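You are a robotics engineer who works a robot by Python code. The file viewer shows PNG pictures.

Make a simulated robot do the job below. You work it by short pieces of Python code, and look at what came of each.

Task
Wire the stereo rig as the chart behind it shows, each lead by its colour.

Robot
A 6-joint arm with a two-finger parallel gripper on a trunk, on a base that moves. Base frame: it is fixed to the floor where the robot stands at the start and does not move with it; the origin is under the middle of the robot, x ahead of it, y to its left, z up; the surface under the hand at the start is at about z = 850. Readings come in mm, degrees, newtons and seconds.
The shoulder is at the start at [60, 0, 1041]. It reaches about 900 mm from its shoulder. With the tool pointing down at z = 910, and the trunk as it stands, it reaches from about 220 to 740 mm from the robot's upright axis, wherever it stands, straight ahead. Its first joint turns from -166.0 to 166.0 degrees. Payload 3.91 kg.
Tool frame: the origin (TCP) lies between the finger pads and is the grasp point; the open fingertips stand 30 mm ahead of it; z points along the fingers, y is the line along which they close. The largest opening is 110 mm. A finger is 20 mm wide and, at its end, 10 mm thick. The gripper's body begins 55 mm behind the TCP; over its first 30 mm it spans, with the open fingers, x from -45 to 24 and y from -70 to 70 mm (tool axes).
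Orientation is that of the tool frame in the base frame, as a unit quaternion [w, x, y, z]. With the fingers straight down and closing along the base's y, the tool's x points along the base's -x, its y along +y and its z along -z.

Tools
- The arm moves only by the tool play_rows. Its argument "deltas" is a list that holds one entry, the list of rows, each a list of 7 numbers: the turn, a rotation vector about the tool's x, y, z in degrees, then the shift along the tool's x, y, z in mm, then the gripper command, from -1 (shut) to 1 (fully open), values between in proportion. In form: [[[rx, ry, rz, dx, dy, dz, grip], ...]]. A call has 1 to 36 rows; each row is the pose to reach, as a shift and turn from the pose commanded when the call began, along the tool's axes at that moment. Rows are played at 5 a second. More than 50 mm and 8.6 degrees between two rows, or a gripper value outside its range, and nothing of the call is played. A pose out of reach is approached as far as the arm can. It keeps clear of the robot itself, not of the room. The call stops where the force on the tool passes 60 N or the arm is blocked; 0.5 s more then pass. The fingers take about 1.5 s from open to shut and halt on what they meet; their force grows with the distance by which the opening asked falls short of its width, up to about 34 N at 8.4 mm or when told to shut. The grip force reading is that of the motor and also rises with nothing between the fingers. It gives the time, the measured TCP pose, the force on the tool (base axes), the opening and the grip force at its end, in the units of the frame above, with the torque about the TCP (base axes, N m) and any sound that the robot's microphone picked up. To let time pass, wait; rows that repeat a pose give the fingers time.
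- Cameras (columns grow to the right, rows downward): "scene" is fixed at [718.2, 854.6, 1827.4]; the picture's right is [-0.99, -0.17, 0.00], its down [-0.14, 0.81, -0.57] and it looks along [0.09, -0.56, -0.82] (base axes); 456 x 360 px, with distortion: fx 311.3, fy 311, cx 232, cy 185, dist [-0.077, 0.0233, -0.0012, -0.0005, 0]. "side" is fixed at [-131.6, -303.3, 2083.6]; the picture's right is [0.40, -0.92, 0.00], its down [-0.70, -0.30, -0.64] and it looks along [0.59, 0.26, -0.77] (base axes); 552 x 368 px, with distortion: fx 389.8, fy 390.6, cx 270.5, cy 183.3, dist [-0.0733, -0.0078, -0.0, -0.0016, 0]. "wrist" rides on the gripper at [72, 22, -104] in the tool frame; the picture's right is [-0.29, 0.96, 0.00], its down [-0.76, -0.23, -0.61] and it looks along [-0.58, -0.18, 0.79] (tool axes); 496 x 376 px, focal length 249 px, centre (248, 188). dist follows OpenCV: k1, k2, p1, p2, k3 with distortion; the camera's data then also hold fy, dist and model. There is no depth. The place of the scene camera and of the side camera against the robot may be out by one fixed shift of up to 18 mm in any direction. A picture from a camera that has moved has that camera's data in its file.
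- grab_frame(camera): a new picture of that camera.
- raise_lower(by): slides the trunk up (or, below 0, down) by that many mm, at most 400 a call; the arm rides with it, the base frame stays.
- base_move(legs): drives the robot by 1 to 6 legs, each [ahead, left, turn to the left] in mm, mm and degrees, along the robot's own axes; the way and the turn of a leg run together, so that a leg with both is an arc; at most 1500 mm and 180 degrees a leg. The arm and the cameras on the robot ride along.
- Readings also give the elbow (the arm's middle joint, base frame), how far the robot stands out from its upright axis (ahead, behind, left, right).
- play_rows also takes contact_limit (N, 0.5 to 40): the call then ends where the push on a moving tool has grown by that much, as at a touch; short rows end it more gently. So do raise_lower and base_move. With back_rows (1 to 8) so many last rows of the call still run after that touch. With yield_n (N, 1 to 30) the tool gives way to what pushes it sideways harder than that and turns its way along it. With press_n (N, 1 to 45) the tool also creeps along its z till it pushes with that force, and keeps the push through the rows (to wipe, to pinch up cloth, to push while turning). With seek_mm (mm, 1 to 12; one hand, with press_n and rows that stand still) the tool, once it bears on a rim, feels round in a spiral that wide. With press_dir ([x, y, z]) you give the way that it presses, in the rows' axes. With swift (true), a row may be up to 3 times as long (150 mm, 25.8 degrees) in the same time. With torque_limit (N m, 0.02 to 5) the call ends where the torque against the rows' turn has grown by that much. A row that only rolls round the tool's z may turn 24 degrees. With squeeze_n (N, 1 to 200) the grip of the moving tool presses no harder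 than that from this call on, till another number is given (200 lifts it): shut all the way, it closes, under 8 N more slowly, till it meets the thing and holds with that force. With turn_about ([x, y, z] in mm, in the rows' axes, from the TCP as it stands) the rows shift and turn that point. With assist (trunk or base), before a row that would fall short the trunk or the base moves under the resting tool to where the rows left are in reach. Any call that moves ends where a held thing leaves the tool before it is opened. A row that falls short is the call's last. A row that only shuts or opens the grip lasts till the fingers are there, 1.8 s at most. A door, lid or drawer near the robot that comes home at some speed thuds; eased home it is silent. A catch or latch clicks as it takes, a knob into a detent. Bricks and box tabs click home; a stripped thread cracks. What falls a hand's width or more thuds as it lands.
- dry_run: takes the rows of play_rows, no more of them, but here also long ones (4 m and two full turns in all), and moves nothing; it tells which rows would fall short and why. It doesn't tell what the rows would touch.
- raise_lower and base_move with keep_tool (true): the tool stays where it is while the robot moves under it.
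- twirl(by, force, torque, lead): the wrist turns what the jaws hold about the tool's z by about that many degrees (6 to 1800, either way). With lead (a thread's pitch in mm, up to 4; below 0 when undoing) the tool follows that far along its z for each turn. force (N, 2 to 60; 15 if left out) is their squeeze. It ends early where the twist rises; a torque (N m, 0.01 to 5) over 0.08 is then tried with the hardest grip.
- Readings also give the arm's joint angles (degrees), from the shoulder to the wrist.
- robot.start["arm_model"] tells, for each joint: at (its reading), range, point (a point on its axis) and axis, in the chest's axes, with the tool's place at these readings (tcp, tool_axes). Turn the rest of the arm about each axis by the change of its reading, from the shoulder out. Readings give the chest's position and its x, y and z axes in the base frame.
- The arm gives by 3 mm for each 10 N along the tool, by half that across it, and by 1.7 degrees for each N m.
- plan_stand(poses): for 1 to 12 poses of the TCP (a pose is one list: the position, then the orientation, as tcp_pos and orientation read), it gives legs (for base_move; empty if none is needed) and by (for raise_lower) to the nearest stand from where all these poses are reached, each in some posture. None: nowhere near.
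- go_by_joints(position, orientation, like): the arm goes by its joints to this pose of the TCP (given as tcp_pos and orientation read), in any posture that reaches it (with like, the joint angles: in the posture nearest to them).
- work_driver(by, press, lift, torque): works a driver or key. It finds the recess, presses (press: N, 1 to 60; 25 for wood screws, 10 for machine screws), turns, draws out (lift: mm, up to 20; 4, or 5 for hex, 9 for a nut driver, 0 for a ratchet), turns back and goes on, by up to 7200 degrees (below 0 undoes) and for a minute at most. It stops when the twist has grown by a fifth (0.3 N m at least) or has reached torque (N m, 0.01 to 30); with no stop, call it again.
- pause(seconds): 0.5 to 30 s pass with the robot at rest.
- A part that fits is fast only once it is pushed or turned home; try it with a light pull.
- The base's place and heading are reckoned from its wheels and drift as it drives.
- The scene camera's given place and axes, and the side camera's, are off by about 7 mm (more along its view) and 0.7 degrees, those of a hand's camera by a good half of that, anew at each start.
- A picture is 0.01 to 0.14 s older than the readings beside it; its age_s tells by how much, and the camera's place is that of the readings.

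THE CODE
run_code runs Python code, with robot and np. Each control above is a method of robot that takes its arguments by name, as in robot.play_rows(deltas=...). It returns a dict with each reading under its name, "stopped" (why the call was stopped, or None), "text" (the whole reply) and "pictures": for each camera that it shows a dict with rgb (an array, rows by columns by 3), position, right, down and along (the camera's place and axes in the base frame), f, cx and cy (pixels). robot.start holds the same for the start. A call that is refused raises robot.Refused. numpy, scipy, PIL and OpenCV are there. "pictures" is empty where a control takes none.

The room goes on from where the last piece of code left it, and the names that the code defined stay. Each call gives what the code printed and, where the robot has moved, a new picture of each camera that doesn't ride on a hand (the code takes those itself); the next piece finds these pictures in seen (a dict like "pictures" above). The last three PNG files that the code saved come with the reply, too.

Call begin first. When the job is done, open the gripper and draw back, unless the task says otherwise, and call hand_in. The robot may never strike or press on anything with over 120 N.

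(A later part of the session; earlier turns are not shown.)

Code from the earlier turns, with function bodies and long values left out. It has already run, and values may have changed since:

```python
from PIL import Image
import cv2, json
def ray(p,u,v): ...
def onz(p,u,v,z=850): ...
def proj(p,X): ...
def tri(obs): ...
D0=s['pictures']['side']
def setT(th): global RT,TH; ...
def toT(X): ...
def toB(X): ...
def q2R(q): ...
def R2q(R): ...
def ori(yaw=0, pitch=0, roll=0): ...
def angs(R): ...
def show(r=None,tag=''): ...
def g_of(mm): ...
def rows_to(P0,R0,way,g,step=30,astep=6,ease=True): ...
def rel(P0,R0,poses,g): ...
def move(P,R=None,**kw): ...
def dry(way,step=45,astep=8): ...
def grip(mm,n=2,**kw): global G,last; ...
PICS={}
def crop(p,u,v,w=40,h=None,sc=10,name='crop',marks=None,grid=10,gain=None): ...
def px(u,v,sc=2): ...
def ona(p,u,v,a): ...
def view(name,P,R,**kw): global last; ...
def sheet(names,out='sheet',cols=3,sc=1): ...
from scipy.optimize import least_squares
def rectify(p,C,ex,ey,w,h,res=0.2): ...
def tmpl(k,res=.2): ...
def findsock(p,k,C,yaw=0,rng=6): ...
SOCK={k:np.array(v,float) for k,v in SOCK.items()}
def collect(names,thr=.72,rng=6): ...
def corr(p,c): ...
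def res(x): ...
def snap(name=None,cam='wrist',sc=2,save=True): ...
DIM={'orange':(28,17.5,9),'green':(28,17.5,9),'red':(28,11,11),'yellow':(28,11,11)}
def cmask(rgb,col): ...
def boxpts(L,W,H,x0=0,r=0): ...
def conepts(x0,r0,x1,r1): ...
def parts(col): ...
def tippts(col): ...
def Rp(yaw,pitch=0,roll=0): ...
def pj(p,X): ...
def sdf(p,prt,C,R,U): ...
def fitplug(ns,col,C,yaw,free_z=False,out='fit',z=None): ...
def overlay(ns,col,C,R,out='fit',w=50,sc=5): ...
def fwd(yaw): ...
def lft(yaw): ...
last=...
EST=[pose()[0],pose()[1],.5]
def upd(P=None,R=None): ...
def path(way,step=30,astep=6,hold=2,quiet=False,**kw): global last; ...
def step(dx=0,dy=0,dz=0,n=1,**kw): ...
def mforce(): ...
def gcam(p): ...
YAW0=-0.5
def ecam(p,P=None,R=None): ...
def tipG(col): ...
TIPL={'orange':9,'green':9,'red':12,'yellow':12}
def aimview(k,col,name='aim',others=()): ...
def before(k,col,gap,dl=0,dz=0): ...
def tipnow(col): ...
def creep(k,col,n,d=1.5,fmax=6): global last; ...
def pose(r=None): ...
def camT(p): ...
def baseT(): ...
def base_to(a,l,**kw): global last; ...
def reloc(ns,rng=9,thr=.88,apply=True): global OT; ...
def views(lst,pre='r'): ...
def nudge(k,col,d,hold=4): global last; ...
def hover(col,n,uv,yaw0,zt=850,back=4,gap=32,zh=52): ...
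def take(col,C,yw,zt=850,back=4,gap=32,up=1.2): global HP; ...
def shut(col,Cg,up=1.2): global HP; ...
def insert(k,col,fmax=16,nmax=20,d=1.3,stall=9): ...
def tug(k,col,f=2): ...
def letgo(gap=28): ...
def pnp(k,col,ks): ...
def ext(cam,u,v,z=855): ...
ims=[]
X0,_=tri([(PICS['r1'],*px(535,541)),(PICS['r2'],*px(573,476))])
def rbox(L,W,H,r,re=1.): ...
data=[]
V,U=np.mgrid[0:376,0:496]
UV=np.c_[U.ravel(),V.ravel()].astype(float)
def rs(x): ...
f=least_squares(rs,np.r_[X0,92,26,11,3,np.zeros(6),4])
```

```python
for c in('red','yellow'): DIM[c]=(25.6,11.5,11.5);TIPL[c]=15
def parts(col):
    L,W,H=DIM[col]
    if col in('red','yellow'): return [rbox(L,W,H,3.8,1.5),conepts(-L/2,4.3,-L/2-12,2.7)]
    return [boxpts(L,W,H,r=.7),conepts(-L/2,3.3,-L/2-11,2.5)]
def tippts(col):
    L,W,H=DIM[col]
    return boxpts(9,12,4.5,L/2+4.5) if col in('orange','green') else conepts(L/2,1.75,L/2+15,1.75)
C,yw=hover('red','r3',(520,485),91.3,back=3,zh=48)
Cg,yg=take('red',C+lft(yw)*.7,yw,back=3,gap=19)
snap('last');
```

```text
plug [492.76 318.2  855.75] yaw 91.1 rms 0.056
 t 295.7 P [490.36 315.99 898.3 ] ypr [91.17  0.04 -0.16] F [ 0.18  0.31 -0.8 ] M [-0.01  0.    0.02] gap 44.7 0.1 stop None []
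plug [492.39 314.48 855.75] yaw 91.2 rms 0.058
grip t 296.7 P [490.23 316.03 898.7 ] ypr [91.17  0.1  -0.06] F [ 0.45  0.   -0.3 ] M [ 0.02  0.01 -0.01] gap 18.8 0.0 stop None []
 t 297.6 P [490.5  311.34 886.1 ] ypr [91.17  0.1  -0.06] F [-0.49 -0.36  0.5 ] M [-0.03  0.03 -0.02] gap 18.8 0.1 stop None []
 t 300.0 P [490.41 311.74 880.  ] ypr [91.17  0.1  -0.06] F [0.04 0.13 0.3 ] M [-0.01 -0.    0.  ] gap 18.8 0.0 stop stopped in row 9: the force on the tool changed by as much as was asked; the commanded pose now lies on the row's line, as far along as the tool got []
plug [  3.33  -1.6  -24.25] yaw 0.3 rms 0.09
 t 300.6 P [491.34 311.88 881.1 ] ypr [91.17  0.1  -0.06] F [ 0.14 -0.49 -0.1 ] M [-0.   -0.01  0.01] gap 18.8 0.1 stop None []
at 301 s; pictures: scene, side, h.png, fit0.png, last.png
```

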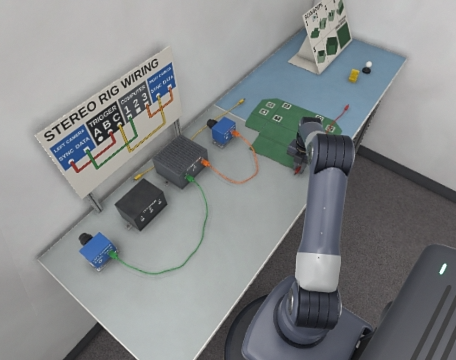

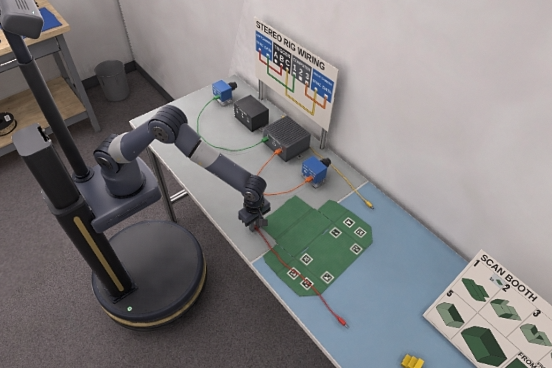

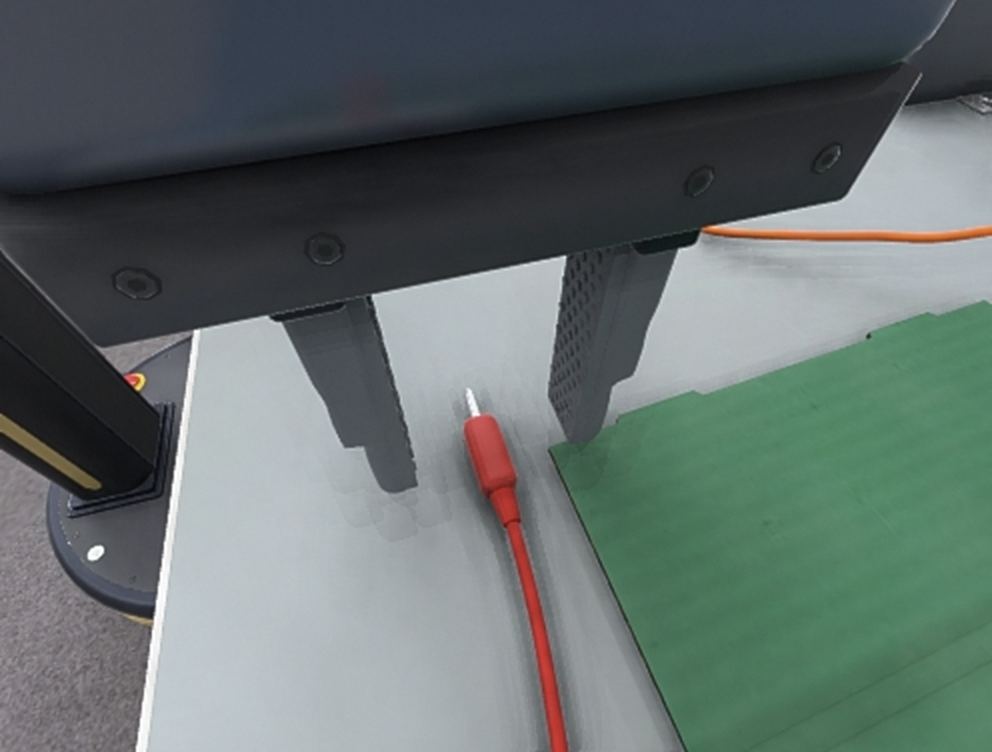

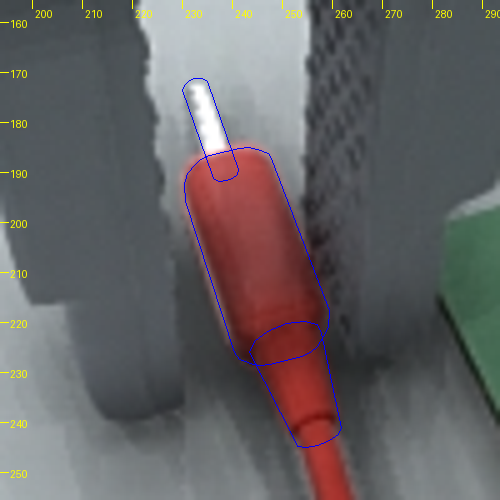

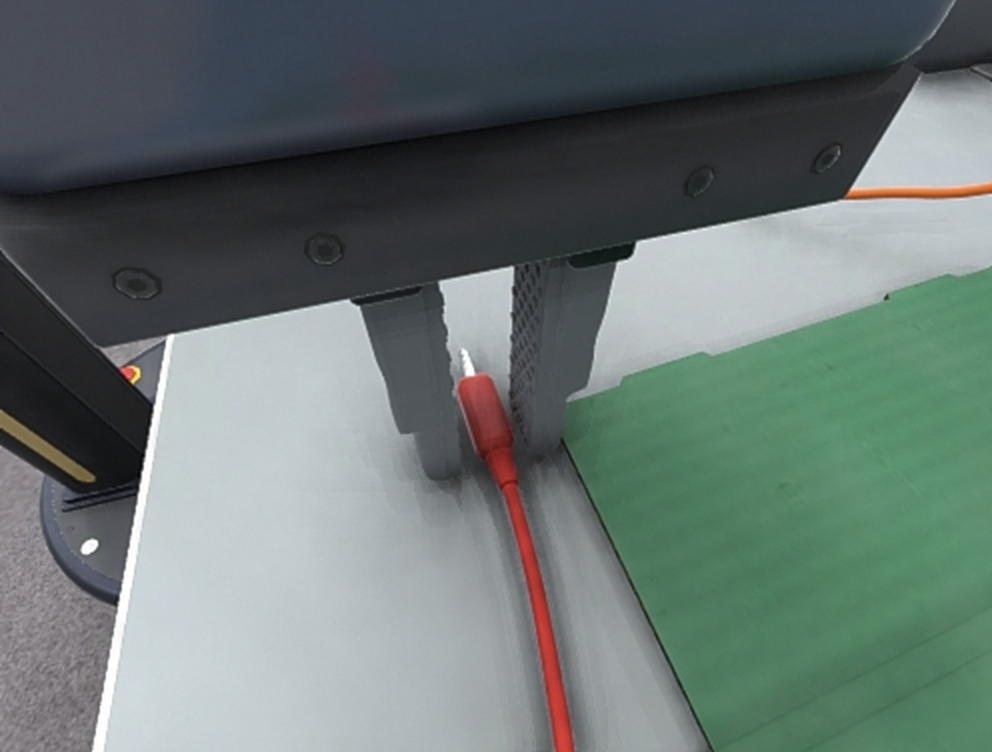

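```python
shut('red',Cg)
def cardshift():
    a=cv2.cvtColor(robot.grab_frame(camera='side')['pictures']['side']['rgb'],cv2.COLOR_RGB2GRAY).astype(np.float32)
    b=cv2.cvtColor(D0['rgb'],cv2.COLOR_RGB2GRAY).astype(np.float32)
    out=[]
    for (u,v,r) in ((353,227,13),):
        m=cv2.matchTemplate(a[v-r-8:v+r+8,u-r-8:u+r+8],b[v-r:v+r,u-r:u+r],cv2.TM_CCOEFF_NORMED);j,i=np.unravel_index(m.argmax(),m.shape);out.append((int(i-8),int(j-8),round(float(m.max()),2)))
    b=cv2.cvtColor(REF,cv2.COLOR_RGB2GRAY).astype(np.float32)
    for (u,v,r) in ((327,278,9),(306,259,8)):
        m=cv2.matchTemplate(a[v-r-8:v+r+8,u-r-8:u+r+8],b[v-r:v+r,u-r:u+r],cv2.TM_CCOEFF_NORMED);j,i=np.unravel_index(m.argmax(),m.shape);out.append((int(i-8),int(j-8),round(float(m.max()),2)))
    return out
REF=robot.grab_frame(camera='side')['pictures']['side']['rgb']
move([488,318,930],ori(90),step=12)
for i in range(7):
    move([485,345+i*28,945+i*10],ori(90),step=10,quiet=True);c=cardshift();print(c,mforce())
    if max(abs(x[0])+abs(x[1]) for x in c)>2:break
snap('last');
Image.fromarray(robot.grab_frame(camera='side')['pictures']['side']['rgb'][150:350,200:420]).resize((880,800),Image.BICUBIC).save('s.png')
```

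```text
grip t 301.6 P [491.16 312.01 880.6 ] ypr [91.17  0.1  -0.06] F [-0.18  0.13  0.6 ] M [0.   0.01 0.01] gap 10.7 34.0 stop None []
HP [  3.33   0.5  -24.95]
 t 303.1 P [488.92 317.49 929.6 ] ypr [90.09 -0.02  0.41] F [-0.67 -0.45 -0.7 ] M [-0.01 -0.    0.  ] gap 10.7 34.0 stop None []
[(0, 0, 0.85), (0, 0, 1.0), (0, 0, 1.0)] [-0.21 -0.19 -0.2 ]
[(0, 0, 0.85), (0, 0, 1.0), (0, 0, 1.0)] [-0.   -0.28 -0.03]
[(0, 0, 0.85), (0, 0, 1.0), (0, 0, 1.0)] [0.04 0.02 0.35]
[(0, 0, 0.85), (0, 0, 1.0), (0, 0, 1.0)] [ 0.51  0.01 -0.15]
[(0, 0, 0.85), (-1, 0, 0.88), (0, 0, 0.8)] [ 0.36 -0.25  0.49]
[(0, 0, 0.85), (-1, 0, 0.88), (0, 0, 0.8)] [-0.11 -0.05 -0.22]
[(0, 0, 0.85), (-1, 0, 0.88), (0, 0, 0.8)] [-0.41 -0.08  0.29]
at 311 s; pictures: scene, side, fit.png, last.png, s.png
```

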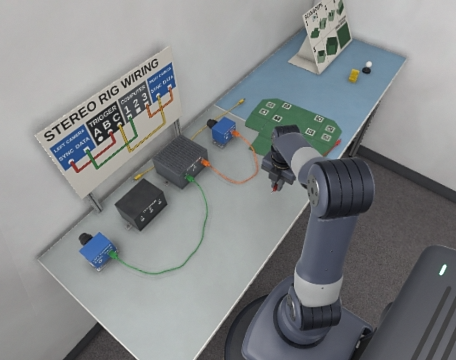

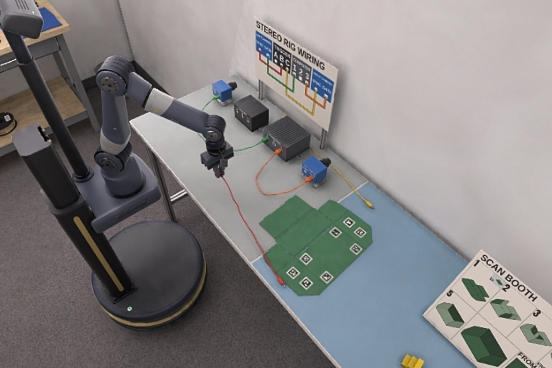

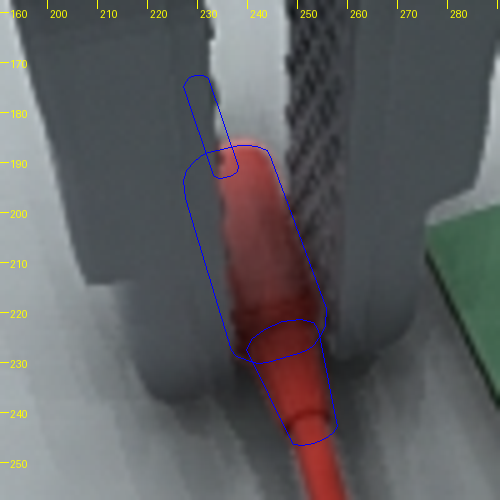

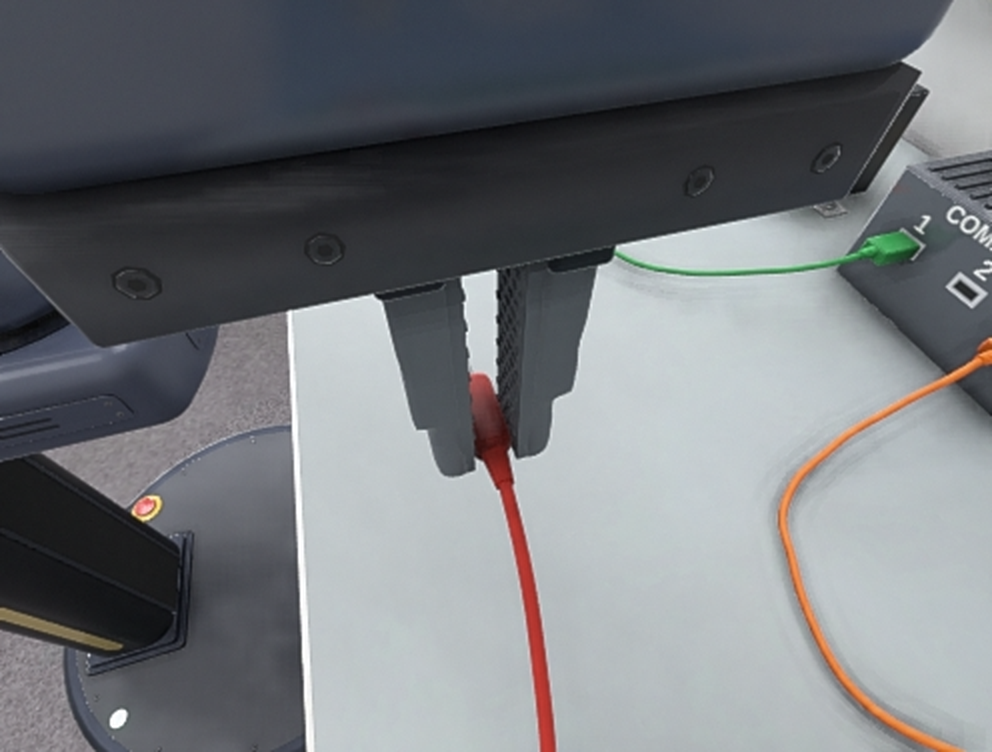

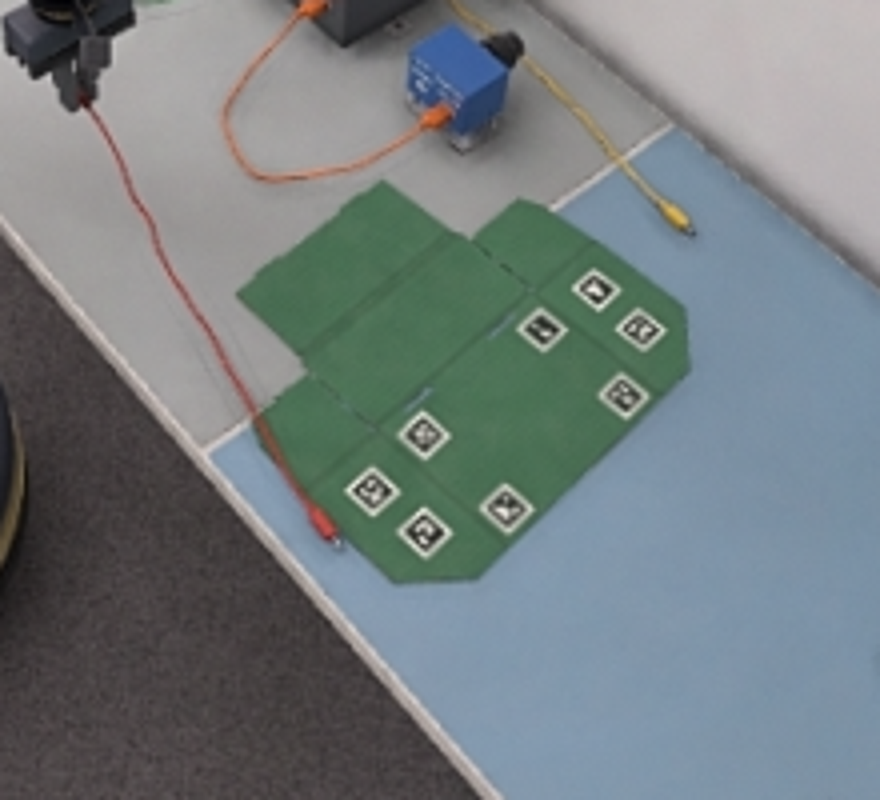

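```python
good=True
for i in range(6):
    move([490,545+i*32,1000-i*10],ori(90),step=11,quiet=True);c=cardshift();print(c)
    if max(abs(x[0])+abs(x[1]) for x in c)>3: good=False;break
if good:
    path([([490,850,935],ori(90)),([500,1110,925],ori(80)),([600,1120,925],ori(45)),([680,1055,925],ori(10)),([730,1033,925],ori(YAW0))],step=18,astep=5)
    HP=np.array([3.5,.3,-24.5])
    move(before('LS','red',15),ori(YAW0),step=8,hold=2)
    move(before('LS','red',6),ori(YAW0),step=5,hold=3)
    aimview('LS','red',others=['A']);snap('last');print(last['joint angles'])
```

```text
[(0, 0, 0.85), (-1, 0, 0.88), (0, 0, 0.8)]
[(0, 0, 0.85), (-1, 0, 0.88), (0, 0, 0.8)]
[(0, 0, 0.85), (-1, 0, 0.88), (0, 0, 0.8)]
[(0, 0, 0.85), (-1, 0, 0.88), (0, 0, 0.8)]
[(0, 0, 0.85), (-1, 0, 0.88), (0, 0, 0.8)]
[(0, 0, 0.85), (-1, 0, 0.88), (0, 0, 0.8)]
 t 329.7 P [ 731.29 1031.86  924.6 ] ypr [-0.5  -0.08 -0.14] F [ 0.27 -0.09 -0.8 ] M [ 0.02 -0.02 -0.01] gap 10.7 34.0 stop None []
 t 331.1 P [ 757.49 1033.16  922.9 ] ypr [-0.5  -0.08 -0.14] F [-0.49  0.08  0.1 ] M [-0.01  0.02 -0.01] gap 10.7 33.7 stop None []
 t 332.2 P [ 764.75 1031.26  922.7 ] ypr [-0.5  -0.08 -0.14] F [ 1.12  0.24 -0.9 ] M [-0.01  0.   -0.02] gap 10.7 34.0 stop None []
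tip [ 796.01 1032.08  899.03] socket-tip [6.04 0.28 0.33]
LS seen off by [0.  1.2 1.2] score 0.36  => need [6.04 1.48 1.53]
A seen off by [0.  3.2 2.2] score 0.97  => need [6.04 3.48 2.53]
[-22.5, 57.6, 0.0, 50.3, -0.1, 72.2, 23.2]
at 332 s; pictures: scene, side, aim.png, last.png
```

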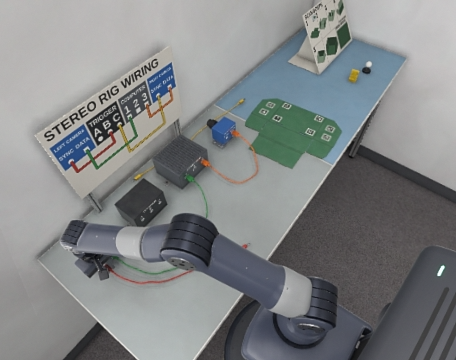

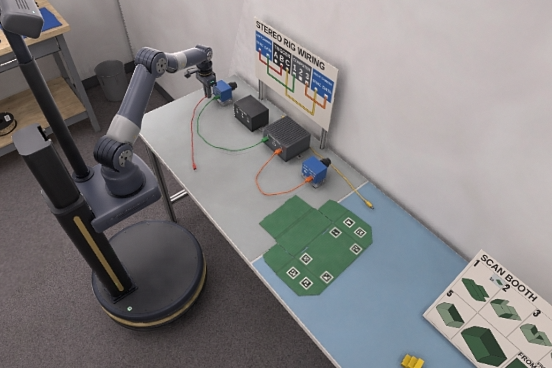

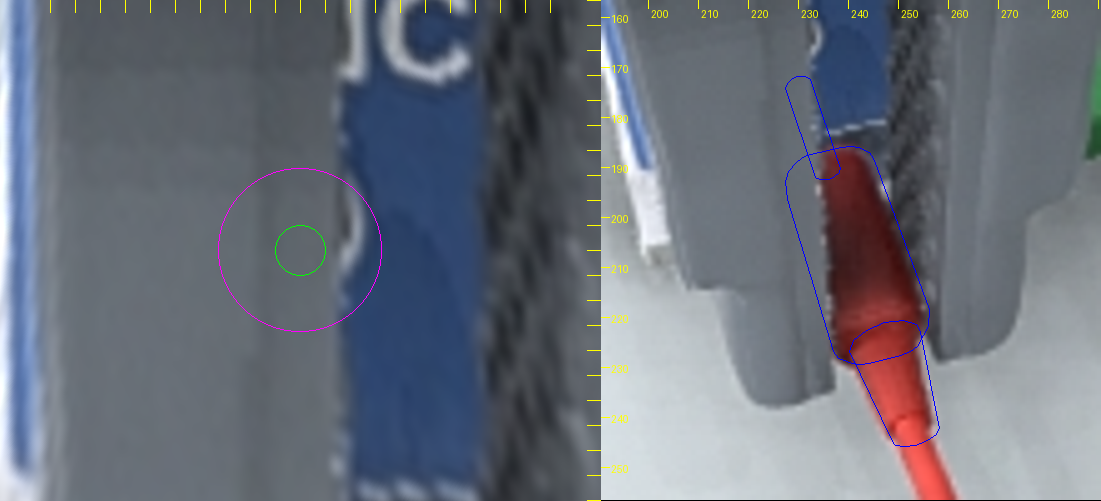

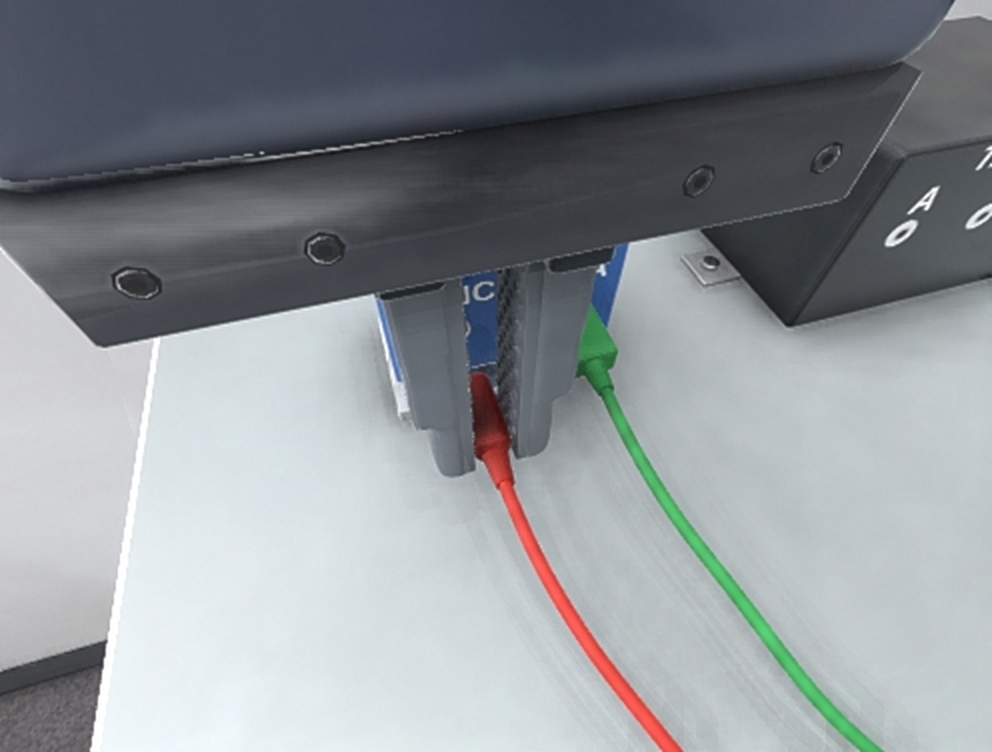

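```python
step(dy=9,n=2,hold=3)
aimview('LS','red',others=['A'],name='aim0');nd=pnp('LS','red',['LS','A','B'])
step(dx=nd[0]-4,dy=nd[1],dz=nd[2],n=2,hold=3)
aimview('LS','red',others=['A']);
```

```text
t 333.3 P [ 764.31 1039.13  924.  ] ypr [-0.5  -0.08 -0.14] F [ 1.02  0.64 -0.2 ] M [0.   0.01 0.03] gap 10.7 34.0 stop None []
tip [ 795.91 1040.59  899.14] socket-tip [ 6.14 -8.23  0.23]
LS seen off by [0.  0.6 1.4] score 0.75  => need [ 6.14 -7.63  1.63]
A seen off by [0.  2.4 2. ] score 0.97  => need [ 6.14 -5.83  2.23]
pnp ['A'] [ 1.16 -0.11  0.42] need [ 7.3  -8.34  0.65]
 t 334.4 P [ 769.38 1032.96  924.8 ] ypr [-0.5  -0.08 -0.14] F [0.44 0.45 0.  ] M [-0.01  0.03  0.  ] gap 10.7 33.8 stop None []
tip [ 799.56 1032.42  899.9 ] socket-tip [ 2.48 -0.06 -0.53]
LS seen off by [0.  1.2 2.8] score 0.43  => need [2.48 1.14 2.27]
A seen off by [0.  4.  3.4] score 0.95  => need [2.48 3.94 2.87]
at 334 s; pictures: scene, side, aim0.png, aim.png
```

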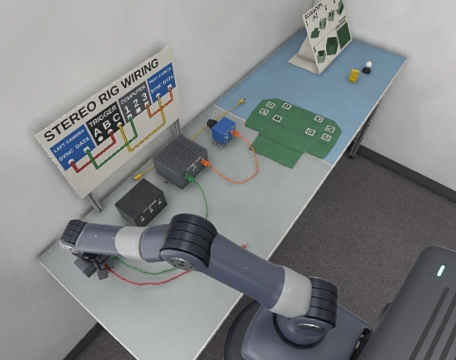

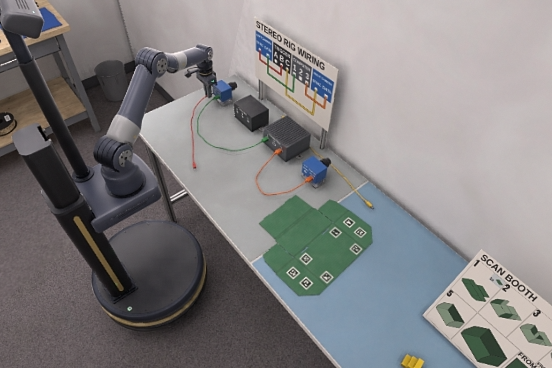

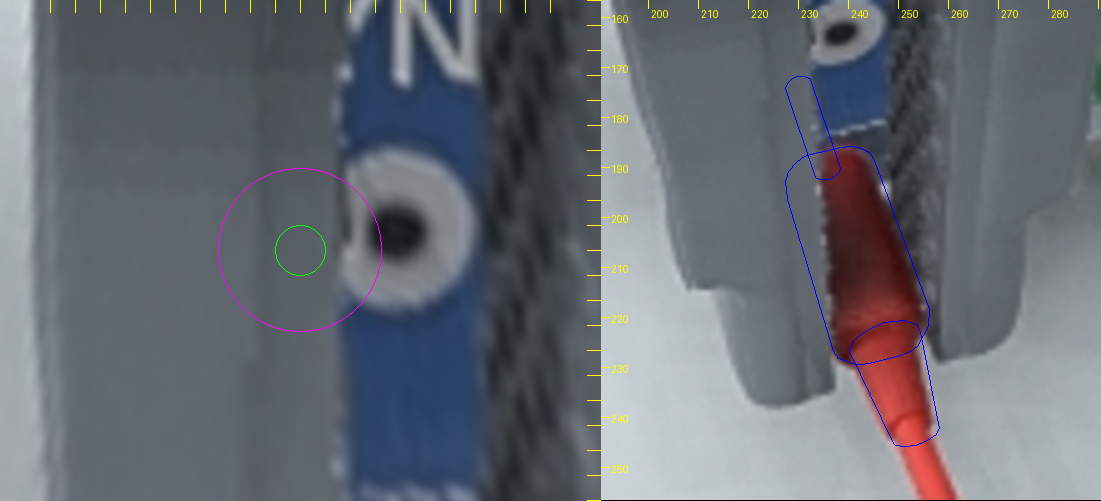

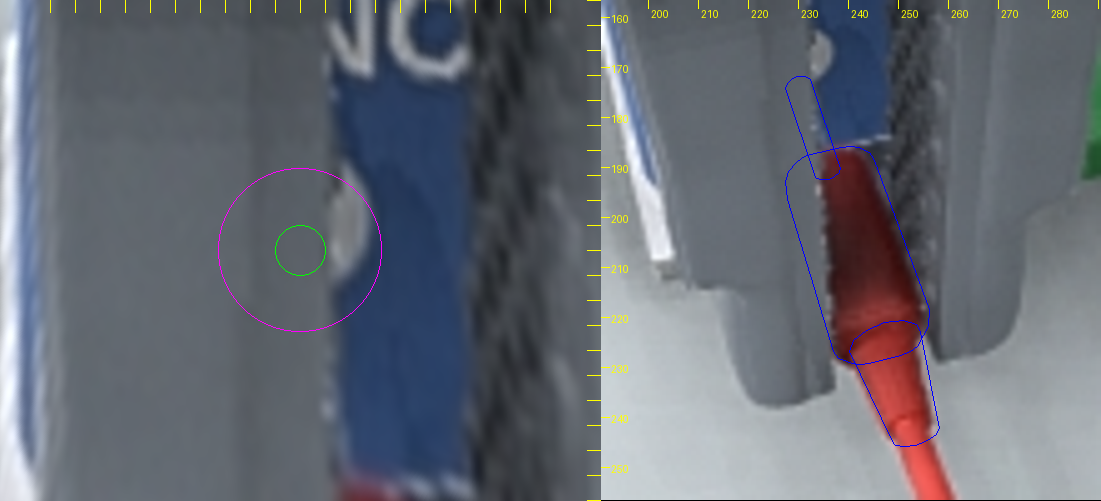

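```python
step(dx=2,dy=.7,dz=.5)
def insert(k,col,fmax=16,nmax=26,d=1.3,stall=7,off=0):
    snapd=False;F=np.zeros(3)
    for i in range(nmax):
        dead=lambda x,t: 0 if abs(x)<t else x
        F=nudge(k,col,[d,-.009*d+np.clip(dead(F[1],.6)*.17,-.6,.6),np.clip(dead(F[2],.6)*.22,-.7,.7)])
        snapd|='heard' in last['text']
        dep=(tipnow(col)-SOCK[k])[0]-off
        if F[0]<-fmax or last['stopped']: break
        if F[0]<-stall and dep<3 and not snapd: print('on the rim');break
    return snapd
ok=insert('LS','red',off=1.5);print(ok)
aimview('LS','red');
```

```text
t 335.2 P [ 770.91 1032.62  923.7 ] ypr [-0.5  -0.08 -0.14] F [-0.71 -0.37  0.1 ] M [ 0.02 -0.01 -0.01] gap 10.7 34.1 stop None []
cmd [0.97 0.63 0.74] meas [ 2.49  0.65 -0.71] F [-0.15  0.2   0.07] M [ 0.04 -0.    0.01] ypr [-0.5  -0.08 -0.14] []
cmd [2.27 0.62 0.74] meas [ 2.93  0.7  -0.63] F [-1.01 -0.03  0.58] M [-0.05  0.02 -0.04] ypr [-0.5  -0.11 -0.03] []
cmd [3.57 0.61 0.74] meas [ 3.68 -2.07  0.05] F [-1.62 -0.82  1.6 ] M [ 0.   -0.02 -0.01] ypr [-0.61  0.03 -0.11] []
cmd [4.87 0.46 1.09] meas [ 5.49 -0.    0.19] F [-2.36 -0.58  2.67] M [-0.03 -0.01  0.  ] ypr [-0.61 -0.08 -0.14] []
cmd [6.17 0.44 1.68] meas [5.16 1.15 0.97] F [-3.15 -0.36  1.13] M [ 0.01  0.04 -0.03] ypr [-0.5  -0.31 -0.19] []
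cmd [7.47 0.43 1.93] meas [ 6.16 -0.24 -0.19] F [-4.78  0.13  1.42] M [0.01 0.06 0.01] ypr [-0.5  -0.42 -0.22] []
cmd [8.77 0.42 2.24] meas [ 7.92 -0.42  1.58] F [-3.89 -0.72  0.95] M [-0.04  0.08 -0.01] ypr [-0.72 -0.28 -0.31] []
cmd [10.07  0.29  2.45] meas [ 8.39 -0.27  1.51] F [-4.95 -1.65  0.94] M [-0.03  0.11 -0.04] ypr [-0.61 -0.42 -0.22] []
cmd [11.37 -0.01  2.66] meas [9.7  0.93 1.67] F [-6.49 -0.21 -0.97] M [-0.01  0.17  0.03] ypr [-0.61 -0.67 -0.16] []
cmd [12.67 -0.02  2.44] meas [10.2   0.17  2.37] F [-8.72 -0.05  1.32] M [0.01 0.16 0.02] ypr [-0.61 -0.67 -0.16] []
cmd [13.97 -0.03  2.73] meas [10.41  0.31  2.34] F [-9.45  0.54 -0.2 ] M [0.03 0.17 0.  ] ypr [-0.5  -0.92 -0.11] []
cmd [15.27 -0.04  2.73] meas [11.78 -0.41  1.62] F [-11.4   -0.68  -0.03] M [-0.03  0.31 -0.01] ypr [-0.61 -0.75 -0.3 ] []
cmd [16.57 -0.17  2.73] meas [13.62 -1.39  1.17] F [-9.11 -0.38 -0.21] M [-0.02  0.23 -0.02] ypr [-0.5  -0.67 -0.16] ['heard: snap']
cmd [17.87 -0.18  2.73] meas [13.56  0.49 -0.03] F [-8.84  0.48 -0.07] M [0.01 0.21 0.01] ypr [-0.5  -0.67 -0.16] []
cmd [19.17 -0.19  2.73] meas [14.18  0.26  1.21] F [-11.2   -0.47   0.15] M [-0.04  0.25  0.  ] ypr [-0.5  -0.78 -0.19] []
cmd [20.47 -0.2   2.73] meas [14.28  0.16  1.26] F [-15.89  -0.81   0.44] M [-0.01  0.34 -0.04] ypr [-0.5  -0.86 -0.33] []
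cmd [21.77 -0.35  2.73] meas [14.26  0.17  1.23] F [-19.71  -0.6    0.2 ] M [-0.02  0.36 -0.01] ypr [-0.61 -1.11 -0.27] []
True
tip [ 823.37 1031.88  901.53] socket-tip [-21.32   0.48  -2.16]
LS seen off by [0. 4. 4.] score 0.08  => need [-21.32   4.48   1.84]
at 351 s; pictures: scene, side, aim.png
```

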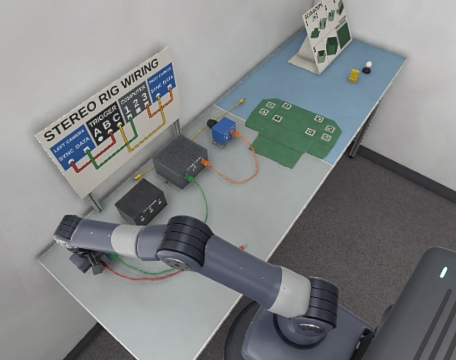

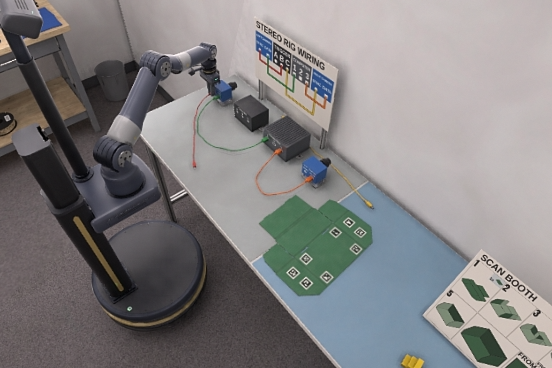

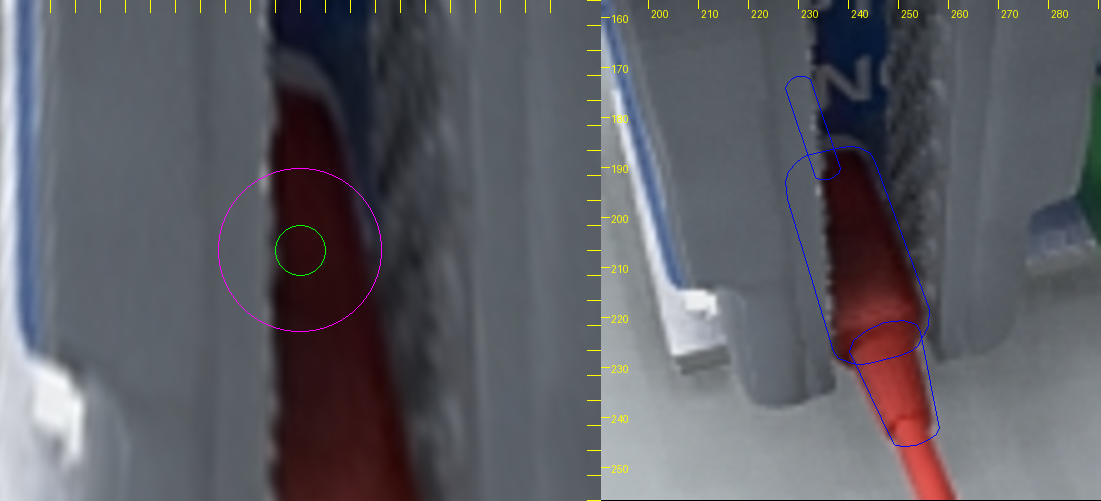

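```python
assert tug('LS','red')
letgo(20);grip(45)
move([770,1075,965],ori(-45,0));p=snap('r4',save=False)
u,v=pj(p,SOCK['LS'][None])[0];crop(p,u,v+10,60,sc=7,name='crop')
X=ext('side',195,165);print(X,ext('scene',245,247))
path([([680,980,985],ori(-30)),([X[0]+10,X[1]+10,945],ori(-110))]);snap('r5');print(last['joint angles'])
```

```text
cmd [19.77 -0.43  2.77] meas [14.28  0.13  1.27] F [-13.9    0.66   2.03] M [0.03 0.23 0.01] ypr [-0.61 -0.67 -0.16] []
cmd [17.77 -0.35  3.18] meas [14.28  0.22  1.29] F [-7.6   2.06 -0.48] M [0.05 0.21 0.01] ypr [-0.39 -0.45 -0.11] []
cmd [15.77 -0.1   3.08] meas [14.2   0.16  1.25] F [-3.76  0.21 -0.88] M [0.02 0.08 0.03] ypr [-0.61 -0.33 -0.08] []
cmd [14.97 -0.07  2.91] meas [14.29  0.18  1.27] F [-2.13  1.4  -1.88] M [0.04 0.09 0.03] ypr [-0.61 -0.11 -0.03] []
cmd [14.17  0.09  2.53] meas [14.3   0.13  1.29] F [-1.03 -0.16 -2.16] M [-0.03  0.1   0.  ] ypr [-0.61 -0.08 -0.14] []
cmd [13.37  0.07  2.1 ] meas [14.26  0.2   1.31] F [ 3.19 -0.22 -3.45] M [0.   0.01 0.02] ypr [-0.61  0.14 -0.08] []
cmd [15.57  0.07  2.1 ] meas [14.21  0.15  1.33] F [-3.17 -1.33 -2.03] M [-0.01  0.09  0.01] ypr [-0.72 -0.19 -0.17] []
grip t 358.1 P [ 785.53 1033.27  925.2 ] ypr [-0.61 -0.47 -0.47] F [ 0.73 -1.2   0.4 ] M [-0.    0.03  0.  ] gap 20.0 0.0 stop None []
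 t 359.4 P [ 785.54 1031.7   965.4 ] ypr [-0.75 -0.08 -0.14] F [-0.22 -0.23  0.4 ] M [-0.03  0.01  0.03] gap 20.0 0.1 stop None []
grip t 360.4 P [ 785.9  1032.11  965.1 ] ypr [-0.75 -0.08 -0.14] F [-0.49 -0.36 -0.6 ] M [-0.02 -0.04  0.01] gap 44.8 0.0 stop None []
 t 362.5 P [ 770.3  1074.57  965.8 ] ypr [-45.12   0.35   0.68] F [-0.36  0.04  0.3 ] M [0.01 0.03 0.05] gap 44.8 0.0 stop None []
[493.43 754.51 855.  ] [467.31 727.47 855.  ]
 t 367.5 P [504.39 764.53 943.1 ] ypr [-109.92   -0.15   -0.06] F [-0.09 -0.05 -0.6 ] M [-0.04  0.    0.02] gap 44.8 0.1 stop None []
[7.1, 15.9, 0.0, 117.1, 0.3, 47.0, 102.7]
at 367 s; pictures: scene, side, crop.png, r5.png
```

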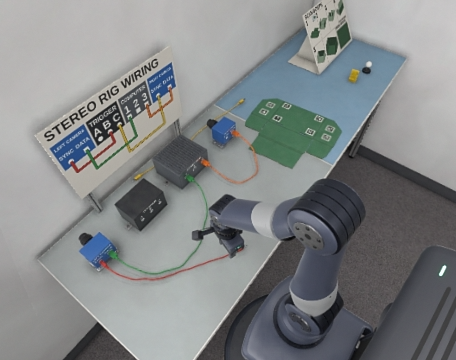

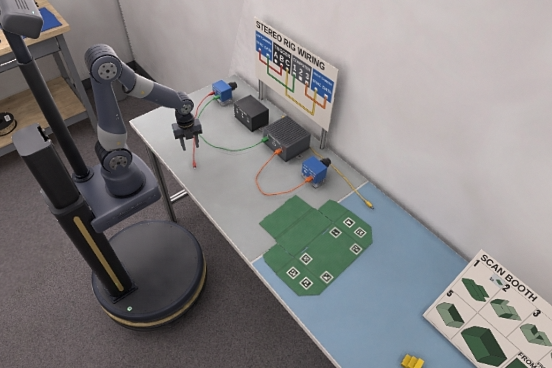

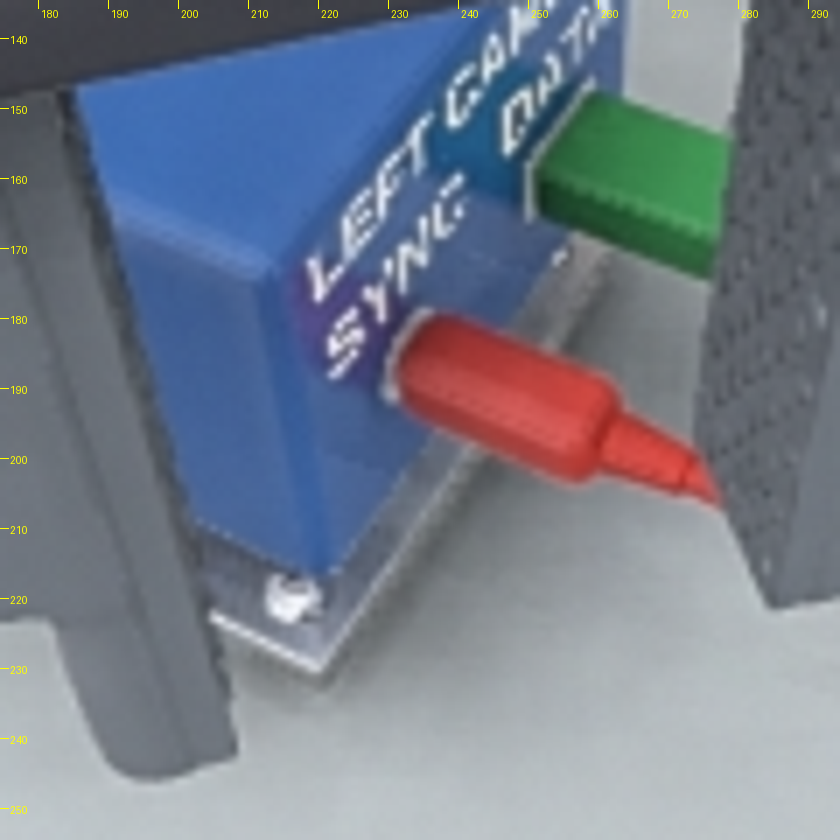

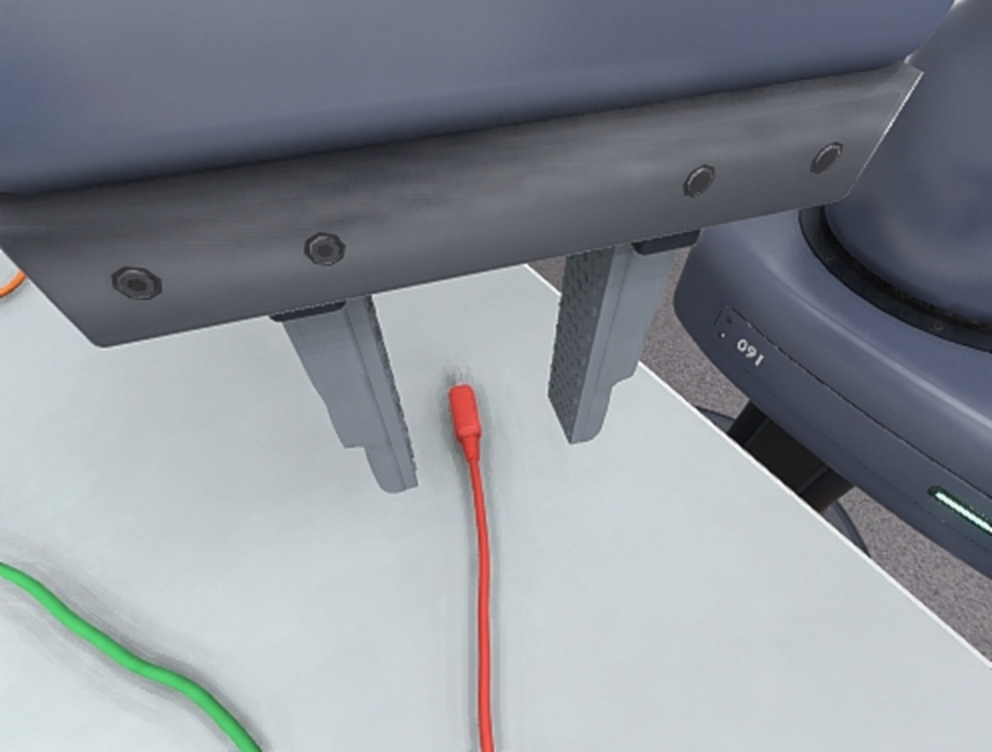

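```python
C,yw=hover('red','r5',(464,410),-114,back=3,zh=48)
Cg,yg=take('red',C,yw,back=3,gap=26)
assert abs(Cg[1])<3 and abs(yg)<5
shut('red',Cg)
P=EST[0].copy()
path([([P[0]+5,P[1]+14,915],ori(yw+5)),([550,775,950],ori(-70)),([640,800,955],ori(-20)),([725,804,930],ori(YAW0))],step=16,astep=5)
HP[1]=.3;TIPL['red']=TIPL['yellow']=14
move(before('B','red',15,dl=9),ori(YAW0),step=8,hold=2)
move(before('B','red',6,dl=9),ori(YAW0),step=5,hold=3)
aimview('B','red',others=['A','C','1']);snap('last');nd=pnp('B','red',['A','B','C','1','2'])
```

```text
plug [483.96 722.96 855.75] yaw -115.7 rms 0.069
 t 368.9 P [485.66 724.8  895.5 ] ypr [-115.76   -0.22    0.07] F [0.31 0.05 0.  ] M [ 0.04 -0.03  0.01] gap 44.8 0.1 stop None []
plug [485.71 721.21 855.75] yaw -115.8 rms 0.064
grip t 369.9 P [485.97 725.07 895.3 ] ypr [-115.76   -0.22    0.07] F [0.16 1.43 0.2 ] M [0.02 0.01 0.03] gap 25.9 0.1 stop None []
 t 370.8 P [487.59 723.88 885.4 ] ypr [-115.76   -0.22    0.07] F [-0.36  0.26  0.3 ] M [-0.01  0.02 -0.01] gap 25.9 0.1 stop None []
 t 372.8 P [487.44 725.27 879.6 ] ypr [-115.76   -0.22    0.07] F [-0.41  0.58  0.  ] M [ 0.01 -0.   -0.03] gap 25.9 0.1 stop stopped in row 7: the force on the tool changed by as much as was asked; the commanded pose now lies on the row's line, as far along as the tool got []
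plug [  2.22   0.82 -24.25] yaw -0.4 rms 0.059
 t 373.4 P [486.12 723.02 882.  ] ypr [-115.76   -0.22    0.07] F [ 0.37 -0.71  0.4 ] M [-0.    0.03 -0.01] gap 25.9 0.1 stop None []
grip t 374.6 P [486.43 723.29 881.9 ] ypr [-115.76   -0.11    0.04] F [-0.18 -0.31 -0.2 ] M [0.   0.01 0.  ] gap 10.9 34.7 stop None []
HP [  2.22   0.5  -24.95]
 t 381.2 P [725.91 803.53 929.5 ] ypr [-0.75 -0.06  0.22] F [ 0.27 -0.31 -0.1 ] M [-0.01 -0.03  0.  ] gap 10.9 34.3 stop None []
 t 382.8 P [755.3  811.75 924.7 ] ypr [-0.75 -0.06  0.22] F [ 0.1  -0.63 -0.8 ] M [0.03 0.01 0.  ] gap 10.9 34.3 stop None []
 t 383.9 P [764.29 811.31 926.1 ] ypr [-0.39  0.05 -0.22] F [ 0.31  0.27 -0.1 ] M [ 0.01 -0.04 -0.02] gap 10.8 33.9 stop None []
tip [793.83 811.63 899.96] socket-tip [ 6.17 -8.89 -0.51]
B seen off by [0.  0.2 2.2] score 0.77  => need [ 6.17 -8.69  1.69]
A seen off by [ 0.  -0.4  2.2] score 0.93  => need [ 6.17 -9.29  1.69]
C seen off by [0.  0.4 2. ] score 0.77  => need [ 6.17 -8.49  1.49]
1 seen off by [0.  1.  1.6] score 0.49  => need [ 6.17 -7.89  1.09]
pnp ['A'] [ 1.41 -0.22  0.42] need [ 7.58 -9.11 -0.08]
at 384 s; pictures: scene, side, fit.png, aim.png, last.png
```

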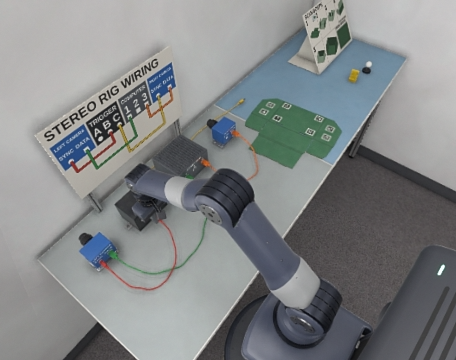

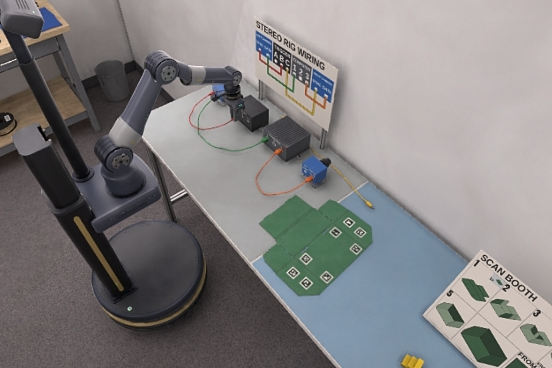

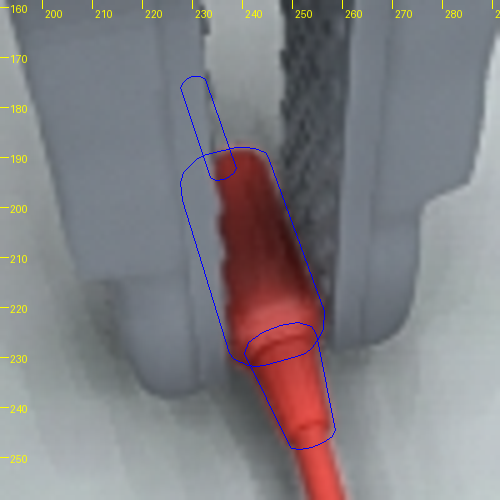

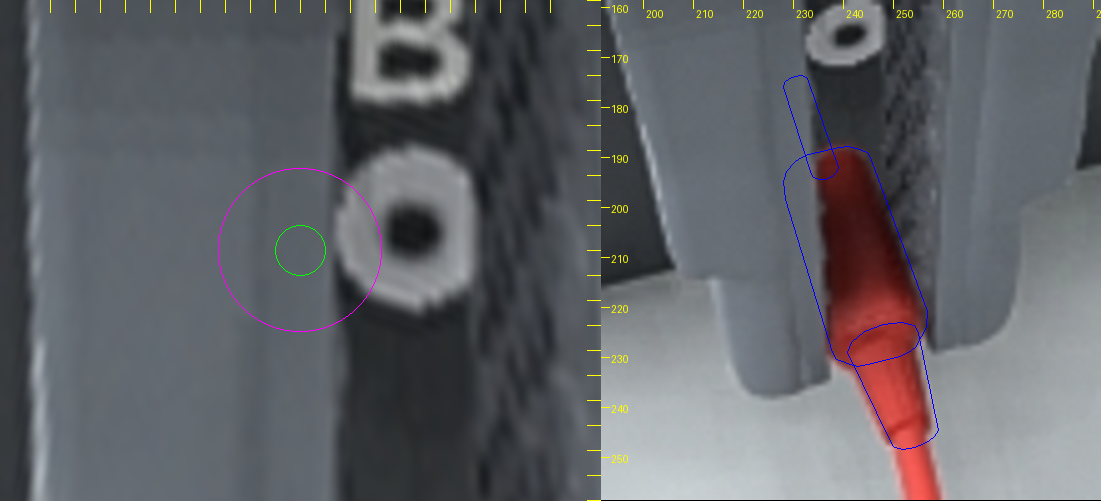

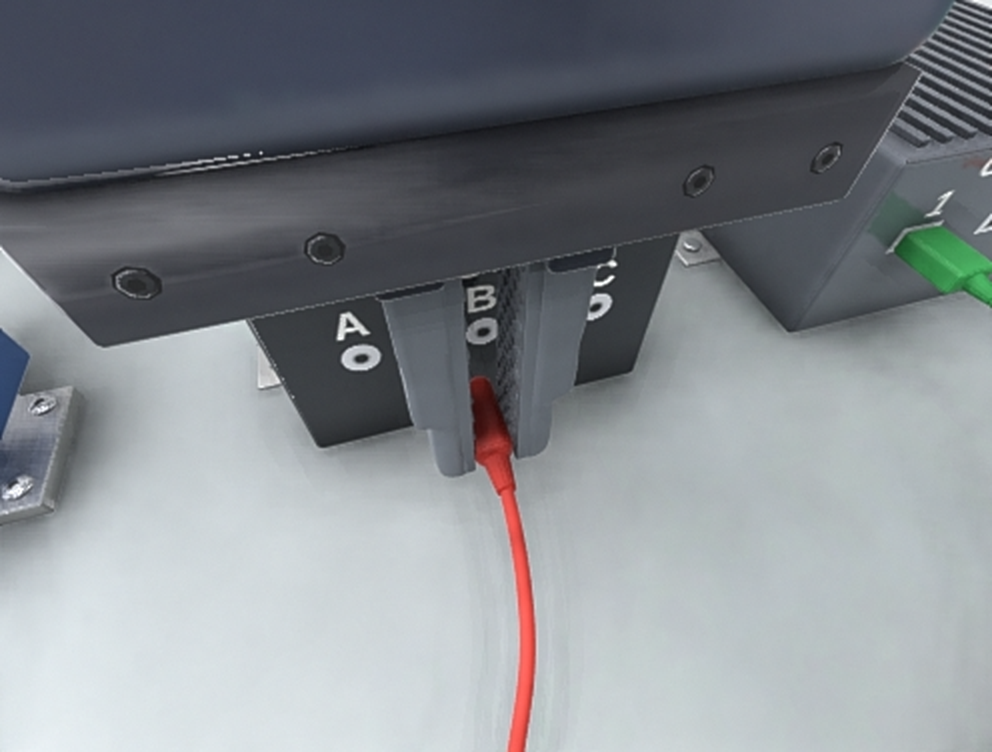

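```python
step(dx=3.5,dy=-8.9,dz=.7,n=2,hold=3)
aimview('B','red',others=['A'],name='aim0')
ok=insert('B','red',off=1);print(ok)
aimview('B','red');
```

```text
t 385.0 P [768.57 803.84 926.1 ] ypr [-0.39  0.05 -0.22] F [ 0.18 -0.58 -0.5 ] M [ 0.01 -0.   -0.03] gap 10.8 33.5 stop None []
tip [797.41 803.03 900.79] socket-tip [ 2.6  -0.28 -1.34]
B seen off by [ 0.  -0.4  2.4] score 0.46  => need [ 2.6  -0.68  1.06]
A seen off by [ 0.  -1.   2.4] score 0.96  => need [ 2.6  -1.28  1.06]
cmd [-1.31  0.29  1.33] meas [-2.56 -0.56  1.33] F [0.07 0.16 0.13] M [-0.    0.01  0.01] ypr [-0.39  0.05 -0.22] []
cmd [-0.01  0.28  1.33] meas [-0.59 -0.23  0.03] F [-0.28  0.23 -0.06] M [-0.01 -0.   -0.02] ypr [-0.39  0.05 -0.22] []
cmd [1.29 0.27 1.33] meas [0.74 0.68 0.53] F [-0.22 -0.   -0.28] M [-0.   -0.01 -0.03] ypr [-0.39  0.05 -0.22] []
cmd [2.59 0.25 1.33] meas [ 1.01  0.15 -0.87] F [-0.22  0.03  0.26] M [ 0.01  0.03 -0.01] ypr [-0.39  0.05 -0.22] []
cmd [3.89 0.24 1.33] meas [ 4.63 -0.63  0.36] F [-1.52  0.39 -0.17] M [ 0.03  0.06 -0.01] ypr [-0.39 -0.08 -0.14] []
cmd [5.19 0.23 1.33] meas [ 5.02 -0.23  0.74] F [-3.28  0.06  0.46] M [-0.01  0.05  0.01] ypr [-0.28 -0.31 -0.19] []
cmd [6.49 0.22 1.33] meas [ 5.02 -0.23  0.74] F [-3.01 -0.32  0.48] M [-0.03  0.06 -0.04] ypr [-0.28 -0.31 -0.19] []
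cmd [7.79 0.21 1.33] meas [ 6.47 -0.4   1.21] F [-2.73 -1.66  0.43] M [-0.06  0.05 -0.04] ypr [-0.39 -0.17 -0.28] []
cmd [ 9.09 -0.09  1.33] meas [ 7.41 -1.15  1.31] F [-4.15  0.41  0.51] M [0.05 0.12 0.  ] ypr [-0.39 -0.17 -0.28] []
cmd [10.39 -0.1   1.33] meas [ 7.89 -1.06  1.34] F [-5.64  0.03  0.45] M [-0.    0.11 -0.04] ypr [-0.39 -0.31 -0.19] []
cmd [11.69 -0.11  1.33] meas [ 8.05 -0.52  0.27] F [-7.61  0.23  0.55] M [-0.01  0.17  0.02] ypr [-0.28 -0.45 -0.11] []
cmd [12.99 -0.12  1.33] meas [10.81  0.23  1.22] F [-9.74 -0.95  0.65] M [-0.03  0.23  0.  ] ypr [-0.5  -0.56 -0.14] []
cmd [14.29 -0.29  1.47] meas [10.98  0.22  1.26] F [-10.63  -1.27   0.29] M [-0.04  0.24 -0.03] ypr [-0.5  -0.67 -0.16] []
cmd [15.59 -0.52  1.47] meas [13.82 -0.71  0.37] F [-9.05 -0.64  2.15] M [ 0.    0.15 -0.05] ypr [-0.5  -0.45 -0.11] []
cmd [16.89 -0.64  1.95] meas [14.36 -0.75  0.43] F [-8.93  0.33  0.25] M [-0.01  0.17  0.02] ypr [-0.39 -0.53 -0.25] ['heard: snap']
cmd [18.19 -0.66  1.95] meas [14.   -0.87  0.88] F [-9.3  -0.97  0.7 ] M [ 0.01  0.2  -0.07] ypr [-0.5  -0.64 -0.28] []
cmd [19.49 -0.83  2.1 ] meas [14.3  -0.76  0.81] F [-11.91   0.33   1.58] M [-0.02  0.21  0.  ] ypr [-0.28 -0.78 -0.19] []
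cmd [20.79 -0.84  2.45] meas [14.46 -0.77  0.94] F [-16.09   0.96  -0.13] M [-0.    0.31  0.  ] ypr [-0.39 -0.92 -0.11] []
True
tip [820.38 801.93 901.42] socket-tip [-20.37   0.81  -1.97]
B seen off by [0. 4. 4.] score 0.09  => need [-20.37   4.81   2.03]
at 401 s; pictures: scene, side, aim0.png, aim.png
```

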